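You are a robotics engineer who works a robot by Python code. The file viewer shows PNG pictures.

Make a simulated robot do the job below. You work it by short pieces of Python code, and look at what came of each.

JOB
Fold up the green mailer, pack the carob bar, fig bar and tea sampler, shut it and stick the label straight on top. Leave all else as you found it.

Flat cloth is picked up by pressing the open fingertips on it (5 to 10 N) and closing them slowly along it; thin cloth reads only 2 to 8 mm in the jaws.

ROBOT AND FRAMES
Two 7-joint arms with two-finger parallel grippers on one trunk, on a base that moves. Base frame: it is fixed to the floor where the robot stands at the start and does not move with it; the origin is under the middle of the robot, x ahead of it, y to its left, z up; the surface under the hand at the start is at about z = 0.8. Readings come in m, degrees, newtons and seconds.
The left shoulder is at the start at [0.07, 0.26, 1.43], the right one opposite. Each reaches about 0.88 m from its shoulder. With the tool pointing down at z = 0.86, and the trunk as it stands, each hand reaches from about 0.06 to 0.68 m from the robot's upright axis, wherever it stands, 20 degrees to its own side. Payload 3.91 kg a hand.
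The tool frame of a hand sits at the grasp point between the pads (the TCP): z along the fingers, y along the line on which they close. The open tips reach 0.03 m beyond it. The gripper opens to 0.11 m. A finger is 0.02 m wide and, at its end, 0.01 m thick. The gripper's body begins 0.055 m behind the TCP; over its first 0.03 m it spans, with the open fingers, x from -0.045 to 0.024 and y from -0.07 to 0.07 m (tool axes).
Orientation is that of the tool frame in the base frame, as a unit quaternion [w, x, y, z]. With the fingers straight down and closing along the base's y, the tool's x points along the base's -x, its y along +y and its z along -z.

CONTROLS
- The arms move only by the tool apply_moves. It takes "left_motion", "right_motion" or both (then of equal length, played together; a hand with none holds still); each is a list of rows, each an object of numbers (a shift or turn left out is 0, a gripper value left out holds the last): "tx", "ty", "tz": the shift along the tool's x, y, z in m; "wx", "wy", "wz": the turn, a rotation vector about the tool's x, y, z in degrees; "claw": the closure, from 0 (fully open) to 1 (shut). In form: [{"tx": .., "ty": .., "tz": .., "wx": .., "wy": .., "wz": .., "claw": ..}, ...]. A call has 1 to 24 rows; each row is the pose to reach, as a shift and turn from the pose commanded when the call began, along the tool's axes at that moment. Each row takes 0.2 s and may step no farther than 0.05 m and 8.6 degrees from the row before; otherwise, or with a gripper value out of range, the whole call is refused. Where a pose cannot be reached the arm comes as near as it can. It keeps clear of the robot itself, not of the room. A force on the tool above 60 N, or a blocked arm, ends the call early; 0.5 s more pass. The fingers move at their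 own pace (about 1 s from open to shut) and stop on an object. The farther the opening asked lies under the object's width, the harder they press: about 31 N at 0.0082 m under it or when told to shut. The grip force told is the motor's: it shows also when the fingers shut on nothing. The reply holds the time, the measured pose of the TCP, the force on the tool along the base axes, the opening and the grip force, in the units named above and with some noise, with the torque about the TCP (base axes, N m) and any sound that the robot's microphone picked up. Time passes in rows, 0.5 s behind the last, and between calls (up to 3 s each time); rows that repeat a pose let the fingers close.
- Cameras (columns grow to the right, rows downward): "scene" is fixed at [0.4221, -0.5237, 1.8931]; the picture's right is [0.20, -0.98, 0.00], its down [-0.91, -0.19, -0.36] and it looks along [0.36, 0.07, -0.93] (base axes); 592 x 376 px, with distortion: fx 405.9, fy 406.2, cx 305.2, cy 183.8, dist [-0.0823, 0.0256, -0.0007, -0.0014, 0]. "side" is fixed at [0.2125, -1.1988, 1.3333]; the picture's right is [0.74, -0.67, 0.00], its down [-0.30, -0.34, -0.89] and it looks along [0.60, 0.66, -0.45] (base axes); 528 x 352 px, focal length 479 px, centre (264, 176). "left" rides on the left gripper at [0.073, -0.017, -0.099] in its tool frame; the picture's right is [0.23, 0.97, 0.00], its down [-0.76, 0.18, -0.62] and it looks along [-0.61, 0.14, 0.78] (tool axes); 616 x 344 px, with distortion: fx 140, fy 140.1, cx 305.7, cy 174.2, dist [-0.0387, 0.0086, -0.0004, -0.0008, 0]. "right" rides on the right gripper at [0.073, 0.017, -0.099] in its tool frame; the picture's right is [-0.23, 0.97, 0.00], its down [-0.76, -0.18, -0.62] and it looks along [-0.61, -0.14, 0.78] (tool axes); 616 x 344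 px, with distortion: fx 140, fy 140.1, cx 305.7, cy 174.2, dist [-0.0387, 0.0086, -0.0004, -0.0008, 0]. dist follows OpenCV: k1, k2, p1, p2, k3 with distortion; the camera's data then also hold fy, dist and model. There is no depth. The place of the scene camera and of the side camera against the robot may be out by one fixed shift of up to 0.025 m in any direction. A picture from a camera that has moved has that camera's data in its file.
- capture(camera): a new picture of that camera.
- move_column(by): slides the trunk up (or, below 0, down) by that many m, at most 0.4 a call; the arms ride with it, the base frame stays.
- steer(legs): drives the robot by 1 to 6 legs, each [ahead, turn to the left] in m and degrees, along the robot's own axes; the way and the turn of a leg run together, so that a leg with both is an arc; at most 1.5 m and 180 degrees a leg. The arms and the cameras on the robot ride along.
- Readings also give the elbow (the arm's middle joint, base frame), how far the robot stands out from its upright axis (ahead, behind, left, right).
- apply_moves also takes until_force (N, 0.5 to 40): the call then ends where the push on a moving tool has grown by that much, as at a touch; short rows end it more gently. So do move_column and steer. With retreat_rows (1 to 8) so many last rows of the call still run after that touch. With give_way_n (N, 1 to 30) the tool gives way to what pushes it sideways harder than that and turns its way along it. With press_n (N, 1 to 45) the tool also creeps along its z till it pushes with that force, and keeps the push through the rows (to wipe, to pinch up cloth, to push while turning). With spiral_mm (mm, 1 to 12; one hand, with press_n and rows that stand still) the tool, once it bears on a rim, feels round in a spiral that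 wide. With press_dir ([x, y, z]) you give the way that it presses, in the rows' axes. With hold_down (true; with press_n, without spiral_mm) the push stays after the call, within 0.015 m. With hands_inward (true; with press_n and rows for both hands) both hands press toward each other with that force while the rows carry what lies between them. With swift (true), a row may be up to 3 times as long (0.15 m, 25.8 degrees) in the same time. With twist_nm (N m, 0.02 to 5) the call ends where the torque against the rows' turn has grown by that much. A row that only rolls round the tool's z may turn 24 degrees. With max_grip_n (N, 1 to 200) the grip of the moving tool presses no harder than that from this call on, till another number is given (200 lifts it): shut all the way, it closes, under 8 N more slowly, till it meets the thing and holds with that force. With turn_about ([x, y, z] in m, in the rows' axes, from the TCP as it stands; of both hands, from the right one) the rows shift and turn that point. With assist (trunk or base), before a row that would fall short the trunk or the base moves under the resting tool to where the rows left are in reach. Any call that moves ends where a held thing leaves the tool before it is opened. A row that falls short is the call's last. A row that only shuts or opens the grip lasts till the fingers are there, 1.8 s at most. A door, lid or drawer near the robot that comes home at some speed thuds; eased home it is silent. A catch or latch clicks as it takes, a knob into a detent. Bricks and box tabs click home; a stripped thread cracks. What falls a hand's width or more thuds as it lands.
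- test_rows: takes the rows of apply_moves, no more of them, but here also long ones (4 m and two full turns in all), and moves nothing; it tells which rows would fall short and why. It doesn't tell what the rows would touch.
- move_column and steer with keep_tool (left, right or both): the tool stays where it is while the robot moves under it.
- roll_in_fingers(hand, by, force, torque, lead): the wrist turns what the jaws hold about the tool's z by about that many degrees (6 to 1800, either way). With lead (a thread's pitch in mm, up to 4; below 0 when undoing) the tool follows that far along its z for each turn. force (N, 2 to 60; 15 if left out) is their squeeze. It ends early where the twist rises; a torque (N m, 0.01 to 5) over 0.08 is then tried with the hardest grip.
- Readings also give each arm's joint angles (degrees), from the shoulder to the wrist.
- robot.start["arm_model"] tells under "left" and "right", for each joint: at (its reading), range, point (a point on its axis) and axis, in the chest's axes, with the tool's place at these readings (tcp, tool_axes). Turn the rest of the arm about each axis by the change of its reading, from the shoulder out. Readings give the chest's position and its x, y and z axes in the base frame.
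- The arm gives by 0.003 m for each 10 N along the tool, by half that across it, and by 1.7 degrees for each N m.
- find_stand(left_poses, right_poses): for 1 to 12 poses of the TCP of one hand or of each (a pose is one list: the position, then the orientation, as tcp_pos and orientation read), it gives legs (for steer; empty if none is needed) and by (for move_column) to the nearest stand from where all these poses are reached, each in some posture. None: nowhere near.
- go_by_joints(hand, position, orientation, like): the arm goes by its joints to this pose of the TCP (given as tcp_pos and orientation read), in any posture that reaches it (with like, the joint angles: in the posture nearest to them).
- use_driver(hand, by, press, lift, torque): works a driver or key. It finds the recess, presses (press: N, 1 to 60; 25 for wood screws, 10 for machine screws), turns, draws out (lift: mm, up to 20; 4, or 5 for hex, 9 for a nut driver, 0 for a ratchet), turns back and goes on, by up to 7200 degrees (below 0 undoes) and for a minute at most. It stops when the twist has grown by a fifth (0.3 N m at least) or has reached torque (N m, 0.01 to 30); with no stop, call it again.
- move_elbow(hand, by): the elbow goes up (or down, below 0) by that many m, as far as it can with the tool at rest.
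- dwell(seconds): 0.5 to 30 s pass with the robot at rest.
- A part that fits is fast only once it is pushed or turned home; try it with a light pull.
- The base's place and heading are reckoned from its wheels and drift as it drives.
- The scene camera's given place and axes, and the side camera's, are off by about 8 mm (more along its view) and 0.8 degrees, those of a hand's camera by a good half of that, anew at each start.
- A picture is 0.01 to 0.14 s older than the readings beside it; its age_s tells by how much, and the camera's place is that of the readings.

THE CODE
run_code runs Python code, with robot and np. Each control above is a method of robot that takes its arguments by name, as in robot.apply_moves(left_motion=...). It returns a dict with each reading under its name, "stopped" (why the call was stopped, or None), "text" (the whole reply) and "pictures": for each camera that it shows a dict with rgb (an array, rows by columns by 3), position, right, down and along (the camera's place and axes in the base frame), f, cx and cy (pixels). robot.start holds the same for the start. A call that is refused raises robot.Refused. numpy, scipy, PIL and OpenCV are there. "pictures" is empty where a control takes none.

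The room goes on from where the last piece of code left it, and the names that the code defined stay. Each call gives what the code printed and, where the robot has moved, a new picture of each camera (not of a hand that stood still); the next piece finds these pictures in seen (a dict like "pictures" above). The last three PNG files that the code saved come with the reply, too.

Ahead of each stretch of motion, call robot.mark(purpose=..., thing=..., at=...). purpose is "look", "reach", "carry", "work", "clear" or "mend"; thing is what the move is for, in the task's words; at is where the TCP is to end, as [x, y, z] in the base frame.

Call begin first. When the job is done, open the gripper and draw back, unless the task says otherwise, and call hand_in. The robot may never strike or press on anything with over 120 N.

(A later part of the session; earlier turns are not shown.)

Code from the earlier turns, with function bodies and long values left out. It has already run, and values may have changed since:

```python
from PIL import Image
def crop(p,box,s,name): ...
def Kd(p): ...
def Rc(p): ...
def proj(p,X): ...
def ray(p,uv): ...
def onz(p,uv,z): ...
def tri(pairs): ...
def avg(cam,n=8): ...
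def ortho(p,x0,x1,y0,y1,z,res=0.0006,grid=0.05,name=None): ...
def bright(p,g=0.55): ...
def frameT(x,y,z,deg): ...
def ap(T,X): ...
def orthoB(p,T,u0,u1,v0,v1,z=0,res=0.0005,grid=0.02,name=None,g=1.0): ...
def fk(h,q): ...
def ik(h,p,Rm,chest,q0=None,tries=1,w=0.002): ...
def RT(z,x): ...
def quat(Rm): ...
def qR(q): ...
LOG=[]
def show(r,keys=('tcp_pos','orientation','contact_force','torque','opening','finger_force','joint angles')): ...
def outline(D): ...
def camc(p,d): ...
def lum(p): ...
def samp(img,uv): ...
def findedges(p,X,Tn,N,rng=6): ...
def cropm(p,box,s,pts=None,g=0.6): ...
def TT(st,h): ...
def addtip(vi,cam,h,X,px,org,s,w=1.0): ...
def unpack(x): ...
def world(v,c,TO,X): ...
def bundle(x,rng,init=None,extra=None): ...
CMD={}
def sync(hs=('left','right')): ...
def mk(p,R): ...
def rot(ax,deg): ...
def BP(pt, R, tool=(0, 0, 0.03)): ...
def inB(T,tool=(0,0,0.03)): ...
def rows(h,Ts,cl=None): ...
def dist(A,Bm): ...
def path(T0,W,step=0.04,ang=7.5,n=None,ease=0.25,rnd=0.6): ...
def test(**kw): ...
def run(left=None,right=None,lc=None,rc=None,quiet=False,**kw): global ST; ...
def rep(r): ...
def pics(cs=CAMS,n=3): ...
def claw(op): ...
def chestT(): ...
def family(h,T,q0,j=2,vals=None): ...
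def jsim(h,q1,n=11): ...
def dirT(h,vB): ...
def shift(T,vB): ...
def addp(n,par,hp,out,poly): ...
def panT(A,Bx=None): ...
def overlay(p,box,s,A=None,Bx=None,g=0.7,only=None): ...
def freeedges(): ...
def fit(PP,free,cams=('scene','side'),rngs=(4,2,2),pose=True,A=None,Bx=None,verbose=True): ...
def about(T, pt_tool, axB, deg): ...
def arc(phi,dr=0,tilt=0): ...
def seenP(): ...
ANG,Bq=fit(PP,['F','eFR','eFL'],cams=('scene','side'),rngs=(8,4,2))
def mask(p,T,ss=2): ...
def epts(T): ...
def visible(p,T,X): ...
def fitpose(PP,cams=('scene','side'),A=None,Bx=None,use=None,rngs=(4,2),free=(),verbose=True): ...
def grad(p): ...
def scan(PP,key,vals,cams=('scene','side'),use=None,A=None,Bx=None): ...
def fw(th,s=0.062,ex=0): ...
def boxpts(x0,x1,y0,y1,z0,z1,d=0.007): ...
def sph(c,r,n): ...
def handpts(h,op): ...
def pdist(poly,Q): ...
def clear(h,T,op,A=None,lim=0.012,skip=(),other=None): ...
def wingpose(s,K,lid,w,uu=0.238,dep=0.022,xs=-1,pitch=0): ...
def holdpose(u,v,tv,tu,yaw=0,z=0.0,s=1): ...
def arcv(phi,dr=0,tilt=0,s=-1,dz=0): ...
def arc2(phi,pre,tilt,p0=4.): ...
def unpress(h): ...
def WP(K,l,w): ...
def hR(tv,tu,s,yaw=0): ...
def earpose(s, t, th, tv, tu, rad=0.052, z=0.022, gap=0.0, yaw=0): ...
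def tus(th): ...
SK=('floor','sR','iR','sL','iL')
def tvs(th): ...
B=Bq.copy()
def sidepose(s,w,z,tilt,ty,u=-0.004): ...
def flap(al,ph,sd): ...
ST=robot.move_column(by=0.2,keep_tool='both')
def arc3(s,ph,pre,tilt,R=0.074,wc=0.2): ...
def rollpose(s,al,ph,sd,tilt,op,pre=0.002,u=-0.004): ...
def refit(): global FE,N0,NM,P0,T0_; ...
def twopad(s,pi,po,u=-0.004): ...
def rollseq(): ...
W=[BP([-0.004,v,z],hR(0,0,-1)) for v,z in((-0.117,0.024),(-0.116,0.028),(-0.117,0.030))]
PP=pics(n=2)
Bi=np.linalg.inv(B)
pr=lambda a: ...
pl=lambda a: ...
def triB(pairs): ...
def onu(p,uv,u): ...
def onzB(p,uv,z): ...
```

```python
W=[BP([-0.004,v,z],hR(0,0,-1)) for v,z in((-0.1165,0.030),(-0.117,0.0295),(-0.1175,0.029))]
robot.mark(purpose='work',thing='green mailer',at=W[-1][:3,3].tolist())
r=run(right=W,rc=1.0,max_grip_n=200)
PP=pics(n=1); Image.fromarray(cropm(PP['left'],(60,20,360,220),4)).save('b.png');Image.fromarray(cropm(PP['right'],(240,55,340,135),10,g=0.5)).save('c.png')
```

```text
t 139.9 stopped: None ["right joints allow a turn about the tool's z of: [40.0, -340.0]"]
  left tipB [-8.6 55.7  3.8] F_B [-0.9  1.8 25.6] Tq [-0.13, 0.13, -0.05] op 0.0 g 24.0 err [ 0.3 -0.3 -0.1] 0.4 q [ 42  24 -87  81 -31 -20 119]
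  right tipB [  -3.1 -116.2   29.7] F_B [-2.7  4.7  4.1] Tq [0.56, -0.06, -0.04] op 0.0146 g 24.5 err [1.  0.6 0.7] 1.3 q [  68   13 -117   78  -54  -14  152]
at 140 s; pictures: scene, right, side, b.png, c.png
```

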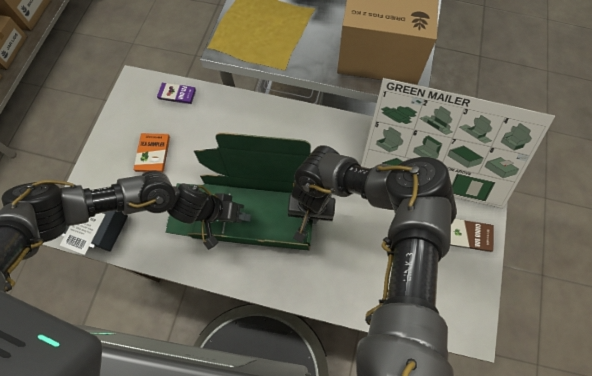

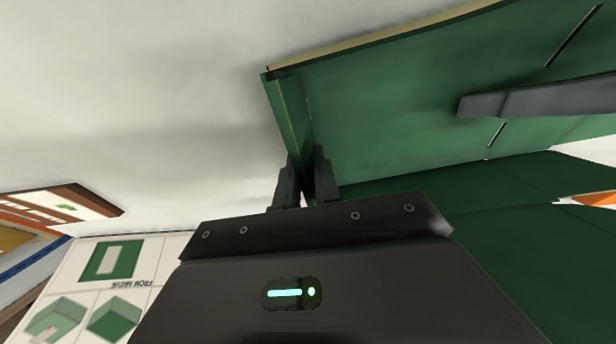

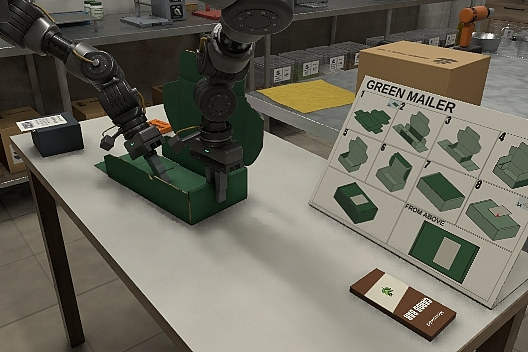

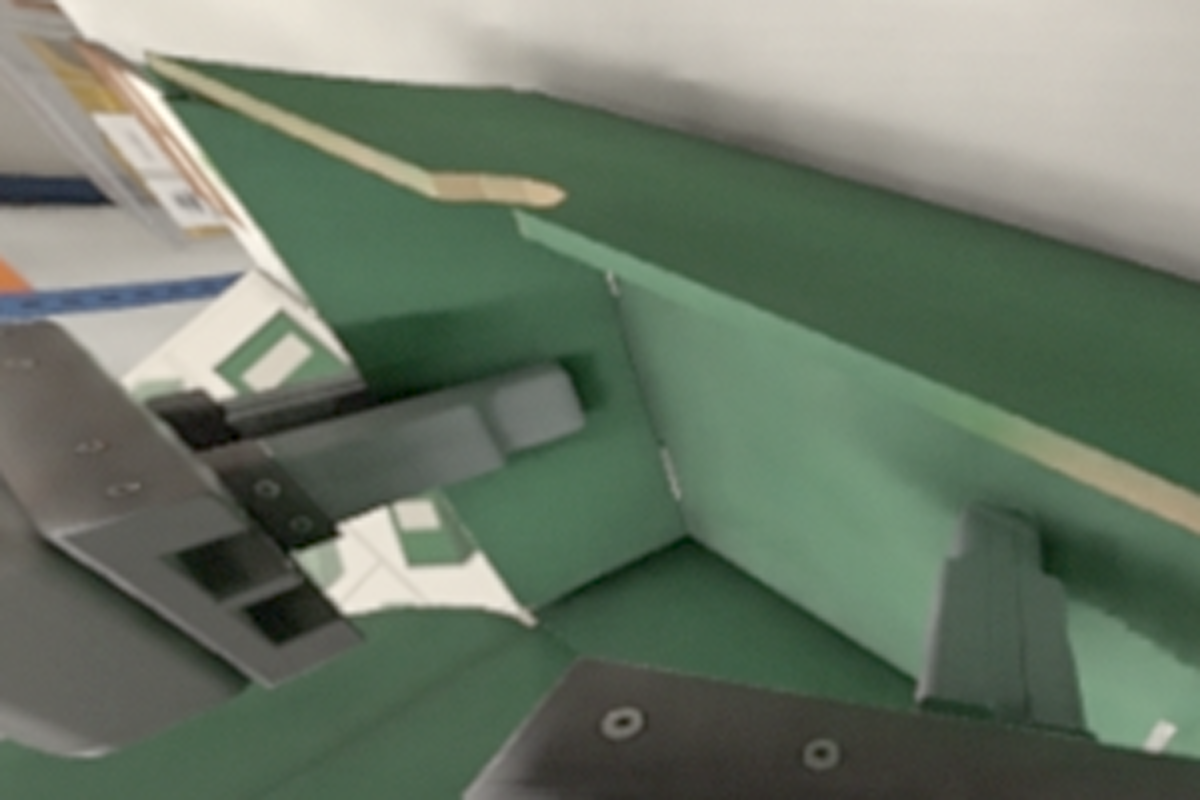

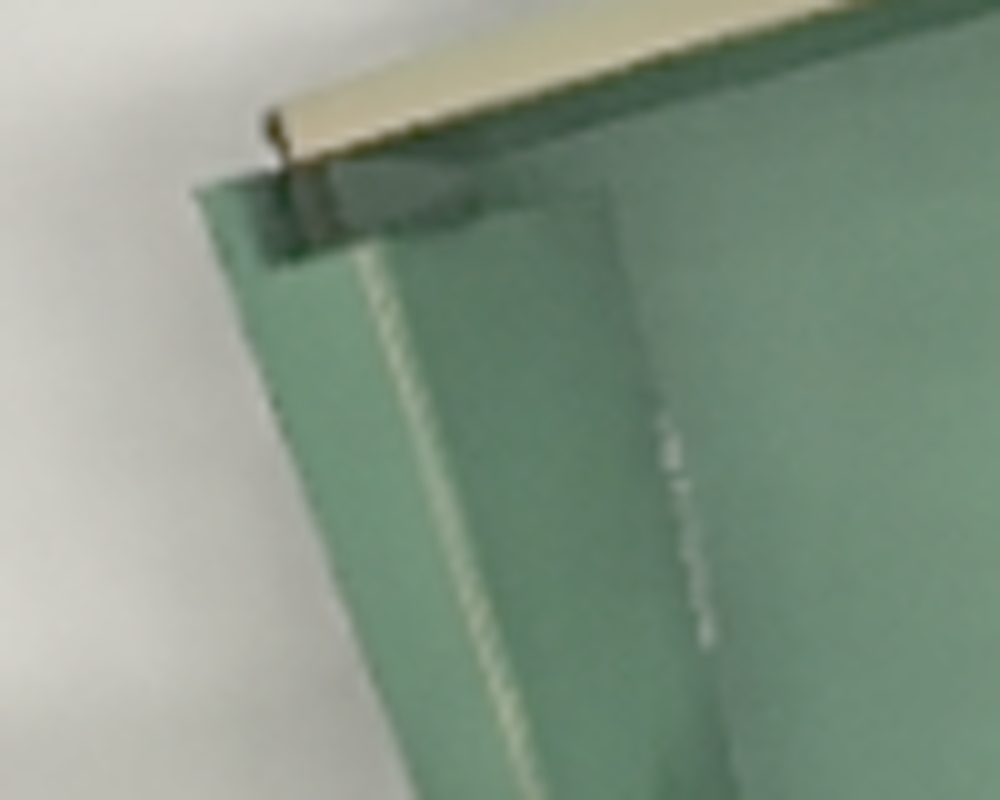

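```python
R_=hR(0,0,-1)
W=[BP([-0.004,v,z],R_) for v,z in((-0.116,0.029),(-0.1145,0.028),(-0.113,0.022),(-0.112,0.014),(-0.112,0.008),(-0.113,0.007),(-0.116,0.0075),(-0.119,0.008),(-0.120,0.0085))]
C=[claw(0.026)]*2+[claw(0.028)]*3+[1.0]*4
print(clear('right',W[5],.028,ANG,skip=('floor','iR','sR','eFR','eKR'),other=('left',TT(ST,'left'),0)))
robot.mark(purpose='work',thing='green mailer',at=W[-1][:3,3].tolist())
r=run(right=W,rc=C)
PP=pics(n=1); Image.fromarray(cropm(PP['left'],(60,20,360,220),4)).save('b.png');Image.fromarray(cropm(PP['right'],(220,20,370,160),7,g=0.5)).save('c.png')
```

```text
[('f+', 'table', 8), ('f-', 'table', 8)]
t 141.8 stopped: None ["right joints allow a turn about the tool's z of: [200.0, -340.0]"]
  left tipB [-8.6 55.7  3.8] F_B [-1.4  1.2 27.1] Tq [-0.17, 0.12, -0.04] op 0.0 g 23.7 err [ 0.4 -0.3 -0.1] 0.4 q [ 42  24 -87  81 -31 -20 119]
  right tipB [  -1.7 -116.5    7.5] F_B [-0.   1.8  0.2] Tq [-0.19, -0.2, -0.07] op 0.0085 g 31.3 err [ 2.2  3.5 -1. ] 0.5 q [  66   12 -117   74  -53  -14  150]
at 142 s; pictures: scene, right, side, b.png, c.png
```

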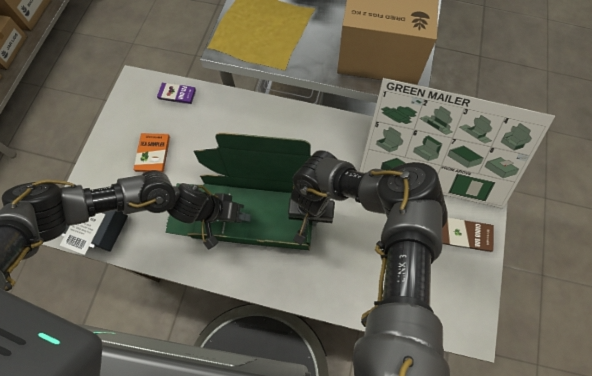

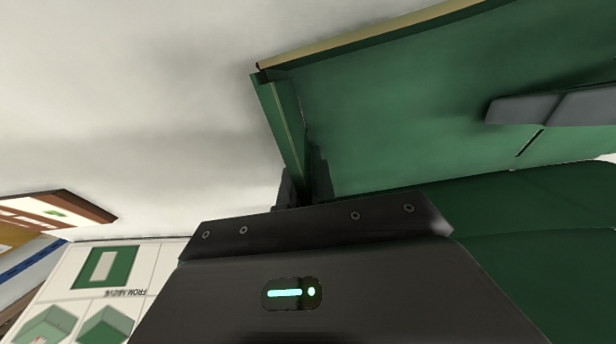

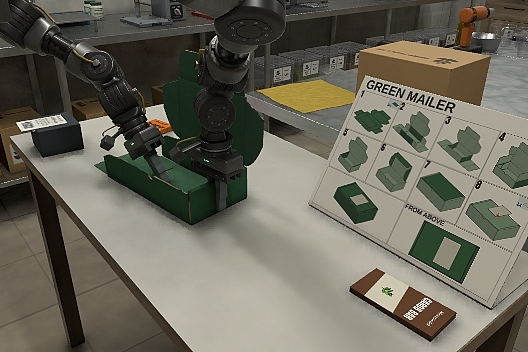

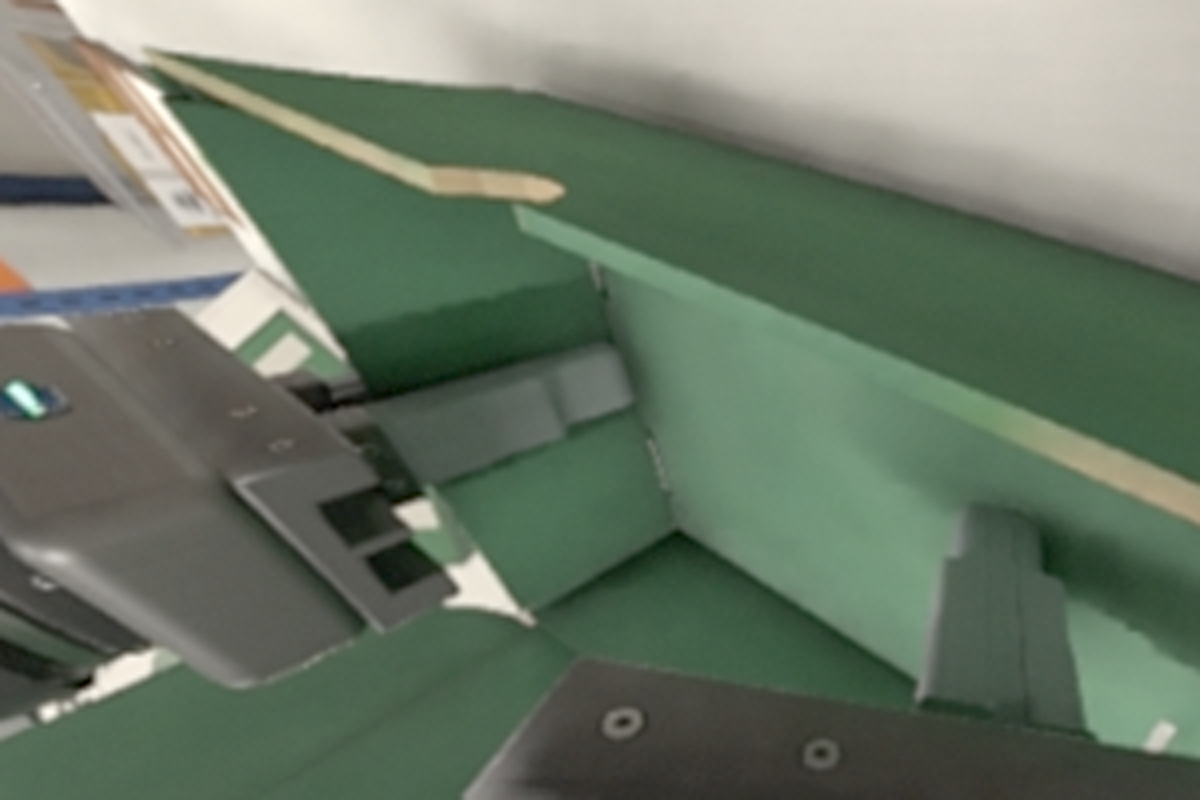

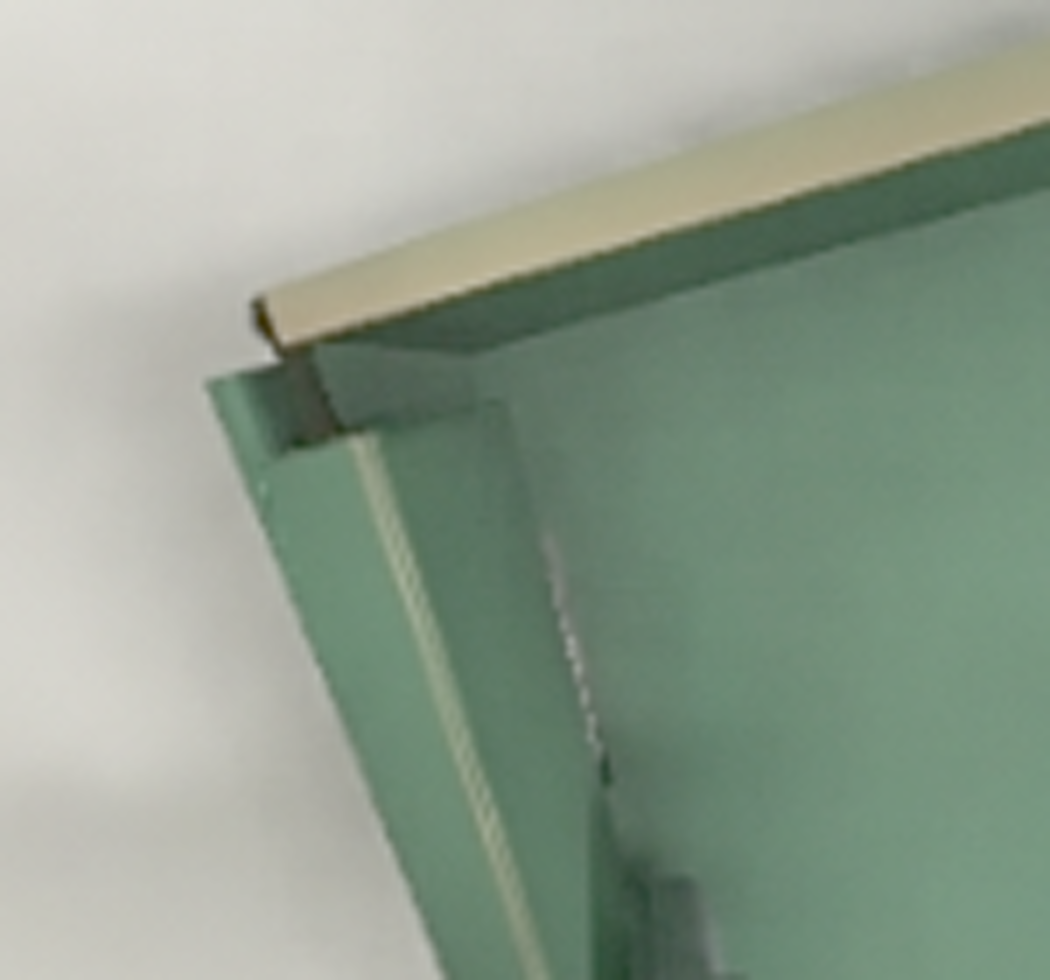

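```python
print(ST['text']); print(set(k for l in LOG for k in l.keys()))
print([(l['clock'],[x for x in l['text'].split('\n') if 'sound' in x or 'click' in x or 'heard' in x]) for l in LOG if any(w in l['text'] for w in('sound','click','heard'))])
PP=pics(n=4); Image.fromarray(cropm(PP['left'],(190,70,250,165),12,g=0.5)).save('b.png');Image.fromarray(cropm(PP['right'],(280,75,330,150),14,g=0.5)).save('c.png')
```

```text
clock: 141.8
left_tcp_pos: [0.6944, -0.2972, 0.8305]
left_orientation: [0.094, -0.013, 0.959, -0.267]
left_contact_force: [-1.5, 1.1, 27.1]
left_still pressing with: 26
left_torque: [-0.17, 0.12, -0.04]
left_opening: 0.0
left_finger_force: 23.7
left_joint angles: [41.9, 24.1, -86.7, 81.0, -30.8, -19.8, 118.9]
left_elbow: [0.5396, 0.0271, 1.1452]
right_tcp_pos: [0.7236, -0.4832, 0.839]
right_orientation: [0.001, -0.045, 0.999, -0.001]
right_contact_force: [-0.2, 1.8, 0.2]
right_torque: [-0.19, -0.2, -0.07]
right_opening: 0.0085
right_finger_force: 31.3
right_joint angles: [66.0, 11.7, -117.3, 73.7, -53.0, -14.0, 150.2]
right_elbow: [0.6694, -0.6641, 1.2456]
right joints allow a turn about the tool's z of: [200.0, -340.0]
trunk travel left (down, up): [-0.921, 0.019]
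robot x, y, heading: [0.2484, -0.3721, 2.5]
stands out: [0.547, 0.284, 0.458, 0.391]
chest position: [0.2455, -0.3705, 1.4123]
chest axes: [[0.9991, 0.0428, 0.0021], [-0.0428, 0.9991, -0.0004], [-0.0021, 0.0003, 1.0]]
{'right_orientation', 'trunk travel left (down, up)', 'text', 'clock', "left joints allow a turn about the tool's z of", 'right_contact_force', 'left_elbow', 'left_mean force', 'right_opening', 'left_orientation', 'chest position', 'right_finger_force', 'right_tcp_pos', 'robot x, y, heading', 'chest axes', "right joints allow a turn about the tool's z of", 'left_still pressing with', 'left_joint angles', 'right_joint angles', 'stopped', 'left_finger_force', 'right_elbow', 'left_contact_force', 'left_torque', 'stopped in row 10 (right hand)', 'left_opening', 'right_mean force', 'right_torque', 'left_tcp_pos', 'stands out'}
[]
at 142 s; pictures: b.png, c.png
```

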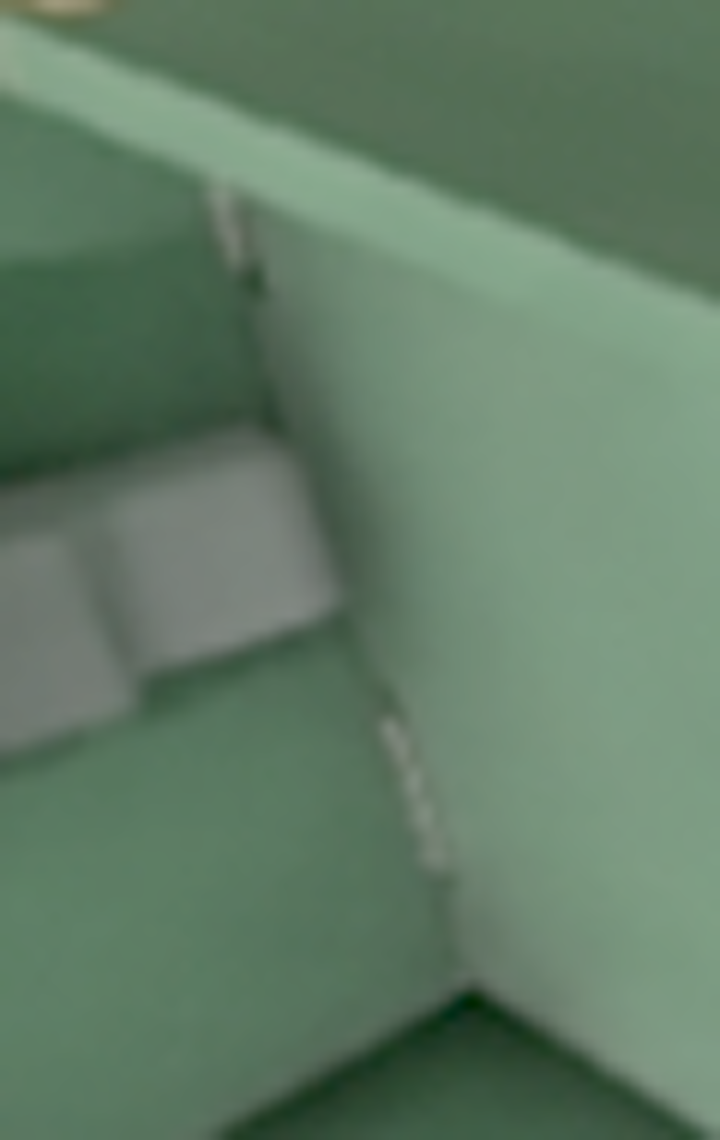

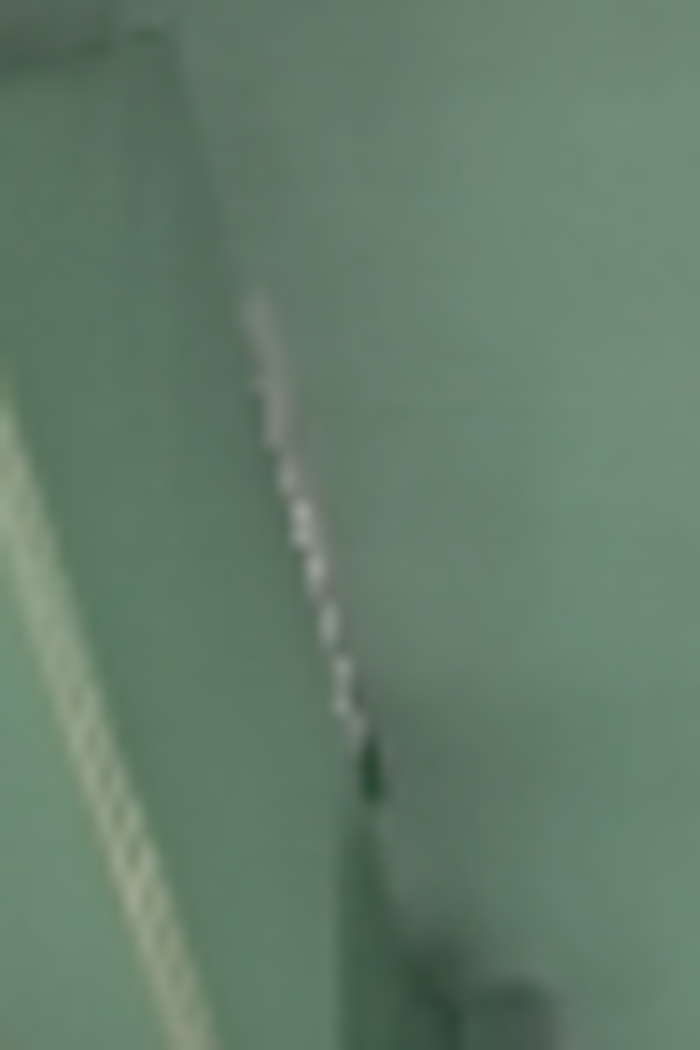

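```python
pr=lambda a:np.array([220,20])+np.array(a)/7-.5
for n,a in(('outer top',(207,382)),('spine start',(270,455)),('tan L',(352,435)),('tan R',(375,433)),('ear L',(285,365)),('ear R',(315,360)),('front wall corner',(255,303)),('wall top in',(285,348))): print(n,[onzB(PP['right'],pr(a),z) for z in(0.070,0.076)])
print('floor corner',onzB(PP['right'],pr((475,352)),0),'bottom corner',[onzB(PP['right'],pr((505,402)),z) for z in(0,0.003)],'slot end',onzB(PP['right'],pr((548,537)),0),onzB(PP['right'],pr((607,775)),0))
Image.fromarray(cropm(PP['side'],(175,160,255,230),13,g=0.6)).save('c.png')
Image.fromarray(cropm(PP['left'],(85,22,135,62),20,g=0.6)).save('a.png')
Image.fromarray(cropm(PP['left'],(165,135,215,175),20,g=0.6)).save('b.png')
```

```text
outer top [array([ -78.1, -124.6,   70. ]), array([ -77.9, -122.5,   76. ])]
spine start [array([ -74.2, -122.8,   70. ]), array([ -74.4, -120.9,   76. ])]
tan L [array([ -74., -118.,   70.]), array([ -74.2, -116.6,   76. ])]
tan R [array([ -73.8, -116.8,   70. ]), array([ -74. , -115.5,   76. ])]
ear L [array([ -77.8, -120.2,   70. ]), array([ -77.6, -118.6,   76. ])]
ear R [array([ -77.6, -118.6,   70. ]), array([ -77.4, -117.2,   76. ])]
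front wall corner [array([ -80.5, -120.6,   70. ]), array([ -80.1, -119. ,   76. ])]
wall top in [array([ -78.4, -119.9,   70. ]), array([ -78.2, -118.4,   76. ])]
floor corner [ -75.7 -118.3    0. ] bottom corner [array([ -70.5, -116.4,    0. ]), array([ -70.6, -116.1,    3. ])] slot end [ -56.1 -115.4    0. ] [ -25.5 -115.4    0. ]
at 142 s; pictures: c.png, a.png, b.png
```

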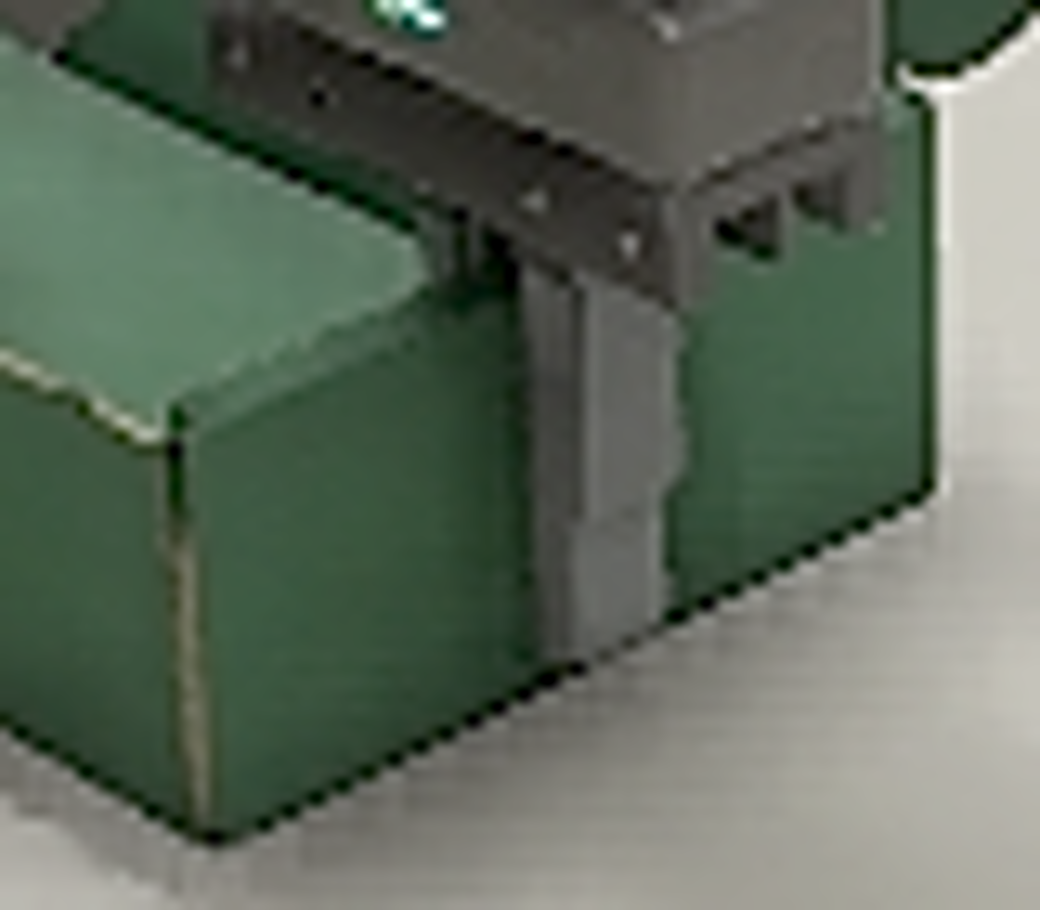

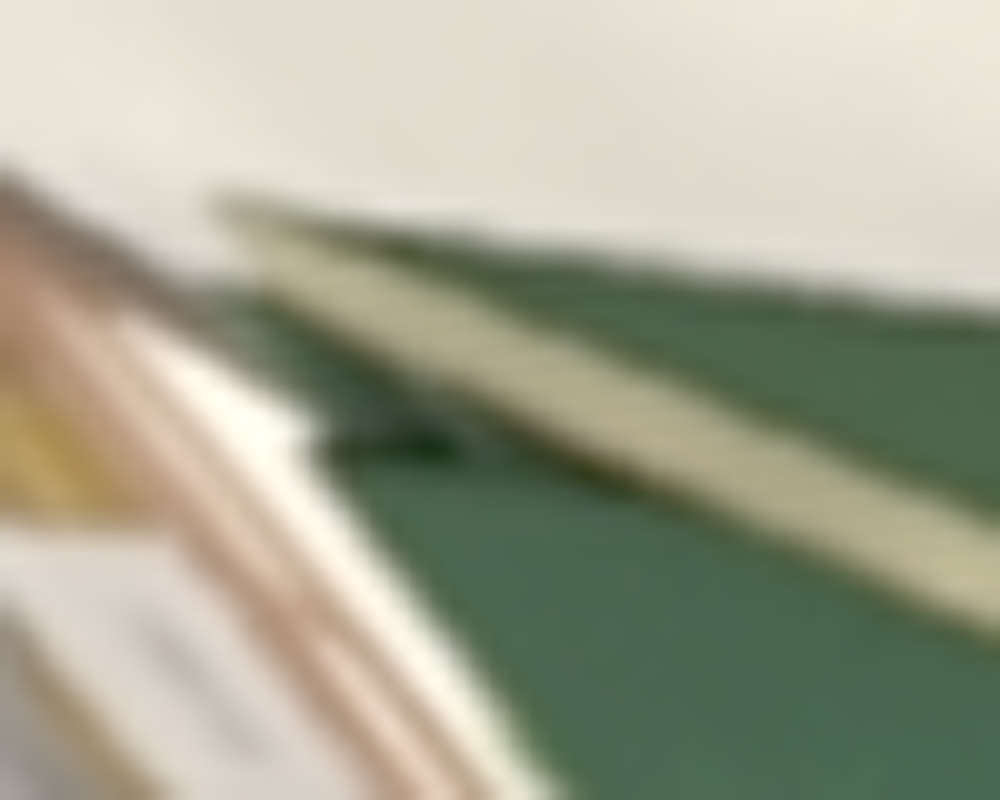

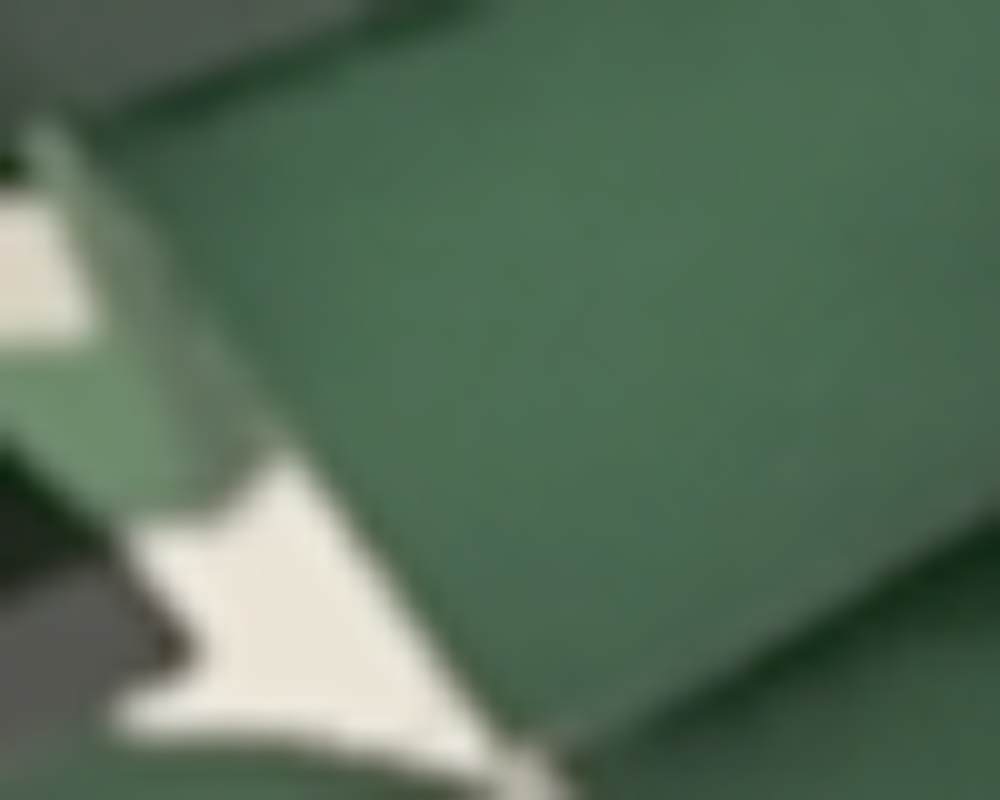

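```python
robot.mark(purpose='work',thing='green mailer',at=CMD['right'][:3,3].tolist())
r=run(right=[BP([-0.004,-0.119,0.006],R_),BP([-0.004,-0.118,0.006],R_),BP([-0.004,-0.116,0.007],R_)],rc=[1.0,claw(0.03),claw(0.03)])
PP=pics(n=2); Image.fromarray(cropm(PP['left'],(190,70,250,165),10,g=0.5)).save('b.png');Image.fromarray(cropm(PP['right'],(220,20,370,160),7,g=0.5)).save('c.png')
print([l for l in r['text'].split('\n') if 'sound' in l or 'click' in l])
```

```text
t 142.8 stopped: None ["right joints allow a turn about the tool's z of: [200.0, -340.0]", 'heard: click, click']
  left tipB [-8.6 55.7  3.8] F_B [-1.1  2.  26. ] Tq [-0.14, 0.1, 0.01] op 0.0 g 24.0 err [ 0.4 -0.3 -0.1] 0.4 q [ 42  24 -87  81 -31 -20 119]
  right tipB [  -3.2 -115.8    6.8] F_B [-0.4 -0.5  0.2] Tq [-0.03, 0.0, 0.0] op 0.0294 g 0.0 err [ 0.7  0.3 -0.2] 0.5 q [  66   11 -117   73  -53  -14  150]
['heard: click, click']
at 143 s; pictures: scene, right, side, b.png, c.png
```

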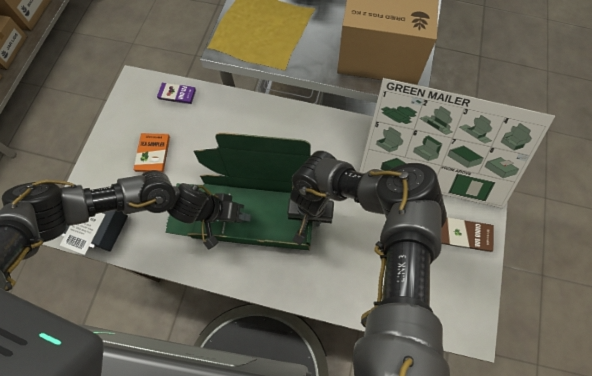

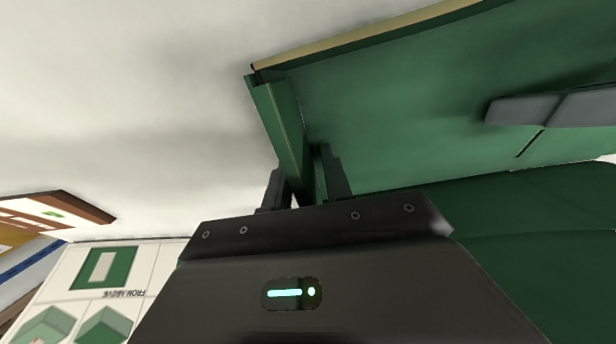

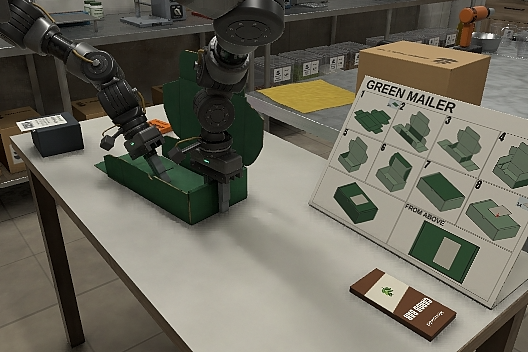

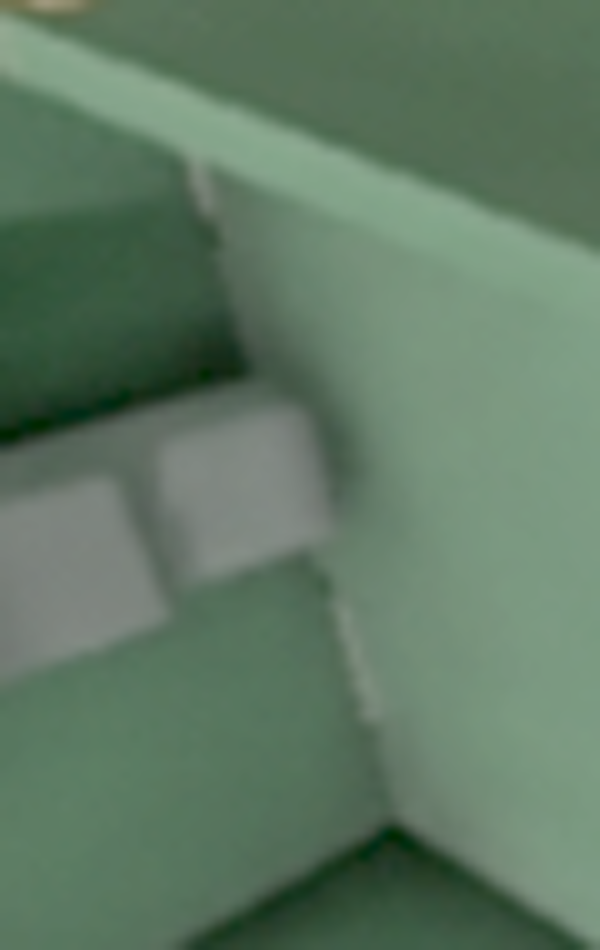

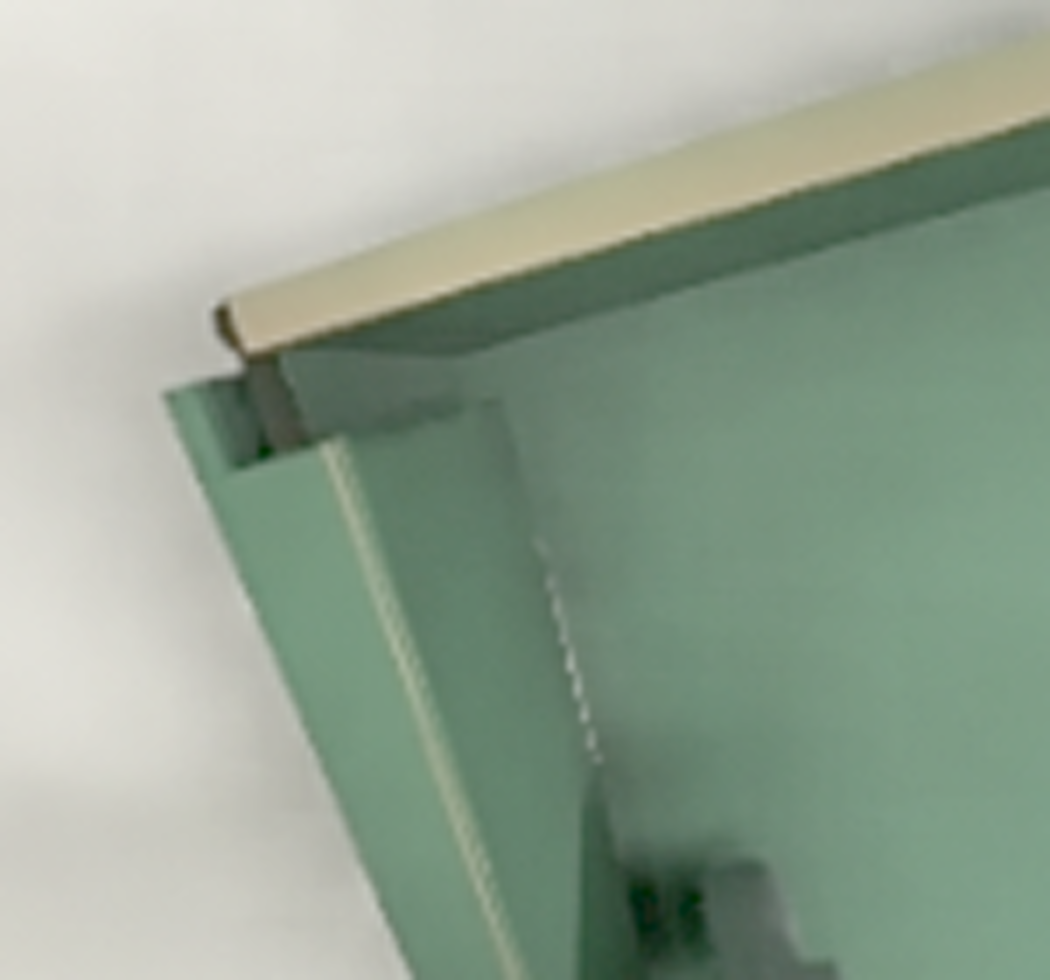

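```python
addp('sR','floor',(0,-121.5),(0,-1),[(-80,-121.5),(80,-121.5),(80,-196.5),(-80,-196.5)])
addp('iR','sR',(0,-199.5),(0,-1),[(-76,-202),(76,-202),(73,-274),(-73,-274)])
ANG.update(sR=90,iR=180,F=90,K=88.5); refit()
HR=BP([-0.002,-0.062,0.004],hR(-4,0,-1),(0,0.035,0.03))
print(clear('right',shift(HR,[0,0,-0.006]),.07,skip=('floor',),lim=0.02))
robot.mark(purpose='work',thing='green mailer',at=HR[:3,3].tolist())
r=run(right=path(CMD['right'],[HR],n=4),rc=[claw(o) for o in(.045,.06,.07,.07)])
r=run(right=[CMD['right']]*4,press_n=24,hold_down=True,press_dir=dirT('right',[0,0,-1]))
unpress('left'); ANG.update(wL=0,eKL=0,eFL=0)
E0=earpose(1,1,0,46,0,gap=0.008,z=0.024)
Lp=path(CMD['left'],[shift(CMD['left'],[0,0.004,0.03]),BP([0.015,0.18,0.04],hR(38,8,1)),BP([0.06,0.222,0.04],hR(44,2,1)),BP([0.10,0.215,0.033],hR(46,0,1)),E0],step=0.03)
print(len(Lp),[clear('left',a,0,skip=SK+(('f+','table'),('f-','table')),other=('right',TT(ST,'right'),0.07)) for a in Lp])
WK=[earpose(1,1,th,tvs(th),tus(th),z=0.024) for th in(0,10,24,40,56,72,88,103,117,128,135,136)]
t=test(left=Lp); t2=test(left=[Lp[3],Lp[6],Lp[9]]+WK)
if 'every row' in t['text']:
    robot.mark(purpose='reach',thing='green mailer',at=E0[:3,3].tolist())
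    r=run(left=Lp); 
    PP=pics(n=1)
    for c in(('left',),('scene','side')): A2,Bq=fitpose(PP,c,use=['iL','sL','sR','F'])
    Image.fromarray(overlay(PP['left'],(100,0,540,240),3)).save('b.png')
```

```text
[('f+', 'table', -1), ('f-', 'table', 4), ('f-', 'eFR', 4), ('f-', 'eKR', 4), ('f-', 'sR', 3), ('f-', 'iR', 5), ('body', 'sR', 13), ('body', 'iR', 12)]
t 144.0 stopped: None ["right joints allow a turn about the tool's z of: [190.0, -340.0]"]
  left tipB [-8.6 55.8  3.8] F_B [-1.5  2.8 26.4] Tq [-0.13, 0.13, -0.03] op 0.0 g 23.9 err [ 0.4 -0.3 -0.1] 0.3 q [ 42  24 -87  81 -31 -20 119]
  right tipB [ -0.6 -98.2   5.8] F_B [0.2 0.5 0.2] Tq [-0.01, 0.0, 0.02] op 0.0698 g 0.1 err [ 1.4 -1.4 -0.7] 0.3 q [  65    6 -117   68  -58  -14  153]
t 145.1 stopped: None ["right joints allow a turn about the tool's z of: [190.0, -340.0]"]
  left tipB [-8.5 55.8  3.8] F_B [-0.4  3.  27.6] Tq [-0.11, 0.13, -0.01] op 0.0 g 24.6 err [ 0.3 -0.3 -0.1] 0.4 q [ 42  24 -87  81 -31 -20 119]
  right tipB [  0.6 -97.    3.7] F_B [-1.4 -5.1 22.5] Tq [0.71, 0.18, 0.06] op 0.0692 g 0.1 err [0. 0. 0.] 0.0 q [  65    6 -117   68  -56  -14  151]
12 [[], [], [], [], [], [], [], [], [], [('f+', 'eKL', 12), ('f-', 'eKL', 6)], [('f+', 'eKL', 8), ('f-', 'eKL', 6)], [('f+', 'eKL', 7), ('f-', 'eKL', 7)]]
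every row is in reach
every row is in reach
t 148.7 stopped: None ["left joints allow a turn about the tool's z of: [330.0, -100.0]"]
  left tipB [100.9 169.5  28.3] F_B [-0.1  0.4  0.1] Tq [0.0, 0.03, 0.01] op 0.0 g 24.0 err [ 0.3 -2.1  4.7] 1.0 q [ 52  24 -86  44 -42  29 109]
  right tipB [  0.7 -96.9   3.6] F_B [-5.9 -5.1 23.7] Tq [0.75, 0.23, 0.17] op 0.0692 g 0.0 err [ 0.3  0.1 -0.1] 0.4 q [  65    6 -117   68  -57  -14  151]
('left',) shift [ 1.72 -0.29 -0.03] {} med 0.25 mean 0.02 [12]
('scene', 'side') shift [ 0.59  0.55 -0.1 ] {} med 0.55 mean -0.35 [32, 28]
at 149 s; pictures: scene, right, left, side, b.png
```

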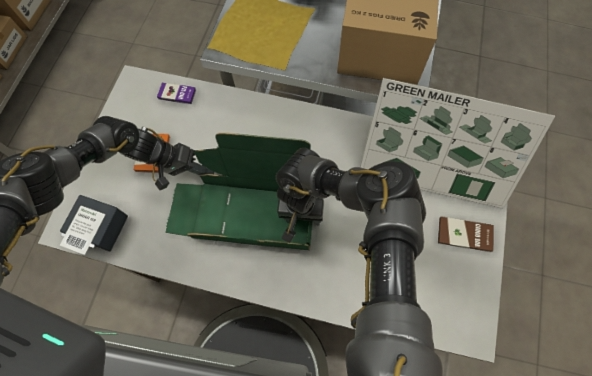

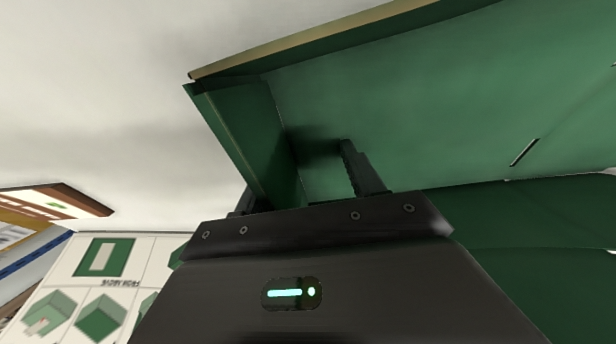

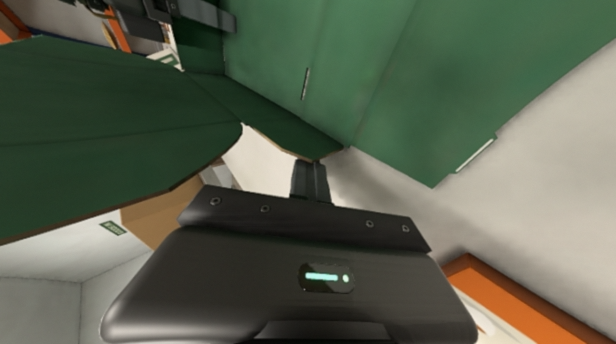

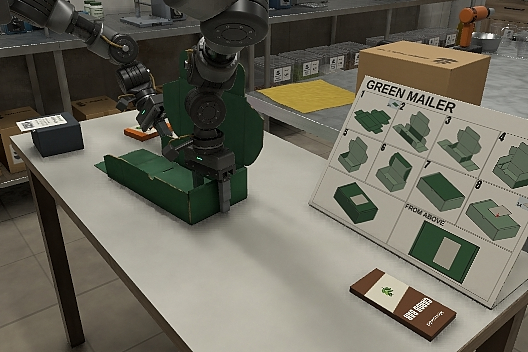

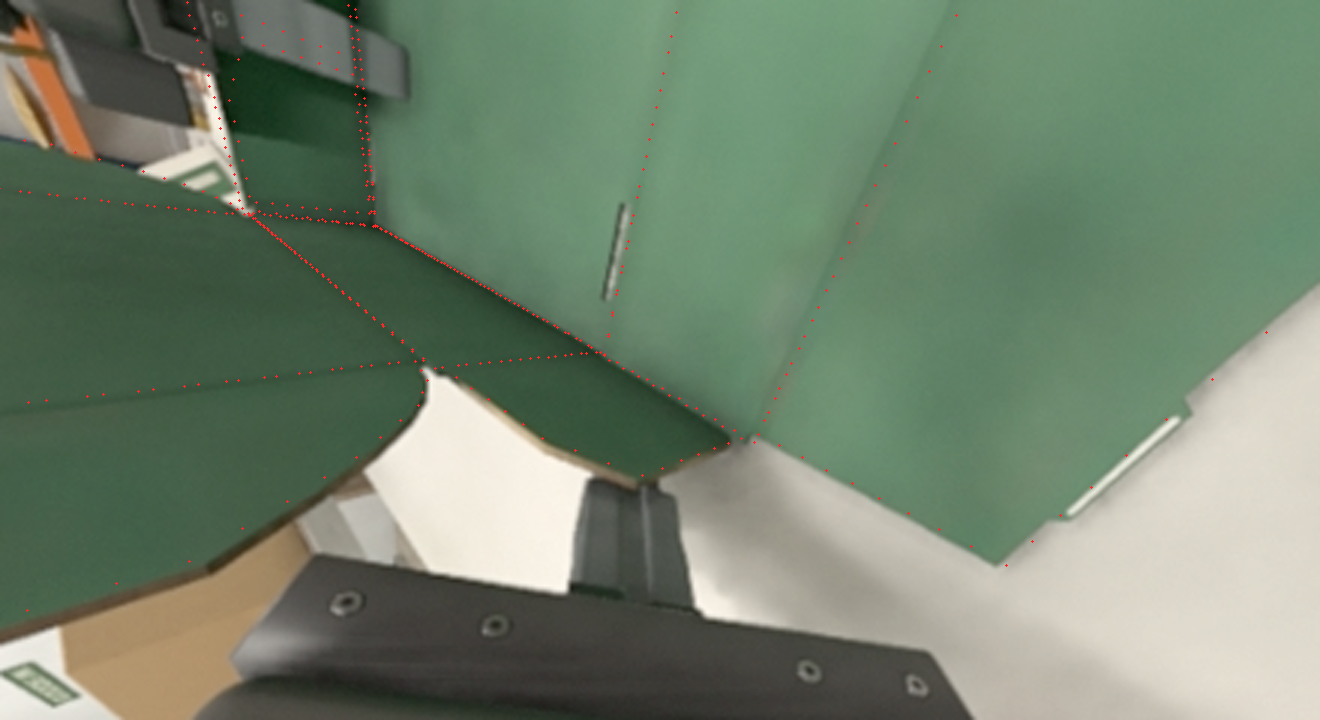

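```python
sync(['left']); B=shift(B,[0.001,0,0])
WK=[earpose(1,1,th,tvs(th),tus(th),z=0.024) for th in(0,10,24,40,56,72,88,103,117,128,135,136)]
robot.mark(purpose='work',thing='green mailer',at=WK[-1][:3,3].tolist())
r=run(left=WK); ANG['eKL']=88
F0=earpose(1,-1,0,35,5,gap=0.007,z=0.024)
Wb=[earpose(1,1,th,tvs(th),18,z=0.026) for th in(128,112,92,72)]
Lp=Wb+path(Wb[-1],[BP([-0.02,0.205,0.04],hR(40,12,1)),BP([-0.08,0.222,0.04],hR(37,7,1)),BP([-0.108,0.20,0.03],hR(35,5,1)),F0],step=0.028,ease=0.2)
WF=[earpose(1,-1,th,35,5,z=0.024) for th in(0,10,24,40,56,72,88,103,117,128,135,136)]
print([clear('left',a,0,skip=SK,other=('right',TT(ST,'right'),0.07)) for a in Lp[3:]], clear('left',WF[-1],0,dict(ANG,eFL=136),skip=SK,other=('right',TT(ST,'right'),0.07)))
t=test(left=Lp+WF[2:])
if 'every row' in t['text']:
    robot.mark(purpose='reach',thing='green mailer',at=F0[:3,3].tolist())
    r=run(left=Lp)
    PP=pics(n=1)
    for c in(('left',),('scene','side')): A2,Bq=fitpose(PP,c,use=['iL','sL','sR','F'])
    scan(PP,'eKL',np.arange(60,120,.5),('scene','left','right'))
    Image.fromarray(overlay(PP['left'],(100,0,540,240),3)).save('b.png')
```

```text
t 151.8 stopped: None ["left joints allow a turn about the tool's z of: [310.0, -130.0]"]
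  left tipB [33.8 91.  23.8] F_B [-0.5  2.4 -0.6] Tq [0.04, -0.06, 0.01] op 0.0 g 24.0 err [-0.6  0.5 -0.3] 0.3 q [ 38  31 -81  80 -21 -10 104]
  right tipB [ -0.2 -96.8   3.6] F_B [-3.7 -5.3 22.7] Tq [0.71, 0.21, 0.15] op 0.0692 g 0.1 err [ 0.4  0.2 -0.1] 0.4 q [  65    6 -117   68  -56  -14  151]
[[], [], [], [], [], [], [], [('f-', 'eFL', 9)], [('f+', 'eFL', 11), ('f-', 'eFL', 12)], [('f+', 'eFL', 7), ('f-', 'eFL', 7)]] [('f+', 'eFL', 6), ('f-', 'eFL', 0)]
every row is in reach
t 155.0 stopped: None ["left joints allow a turn about the tool's z of: [310.0, -60.0]"]
  left tipB [-98.9 169.6  24.4] F_B [-0.4  0.4  0.3] Tq [0.0, -0.01, -0.03] op 0.0 g 24.2 err [ 0.2 -1.6  0.3] 0.2 q [ 33  45 -84 100 -29 -16 117]
  right tipB [ -0.1 -96.8   3.6] F_B [-4.8 -4.2 22.9] Tq [0.72, 0.22, 0.17] op 0.0692 g 0.1 err [ 0.5  0.2 -0.1] 0.4 q [  65    6 -117   69  -57  -14  151]
('left',) shift [-3.42  6.81 -0.62] {} med 0.36 mean 0.21 [28]
('scene', 'side') shift [0.22 0.09 0.08] {} med 0.47 mean -0.56 [30, 19]
eKL {'scene': (92.0, 5.9), 'left': (60.0, 1.6), 'right': (94.5, 4.0)} all 94.5
at 155 s; pictures: scene, left, side, b.png
```

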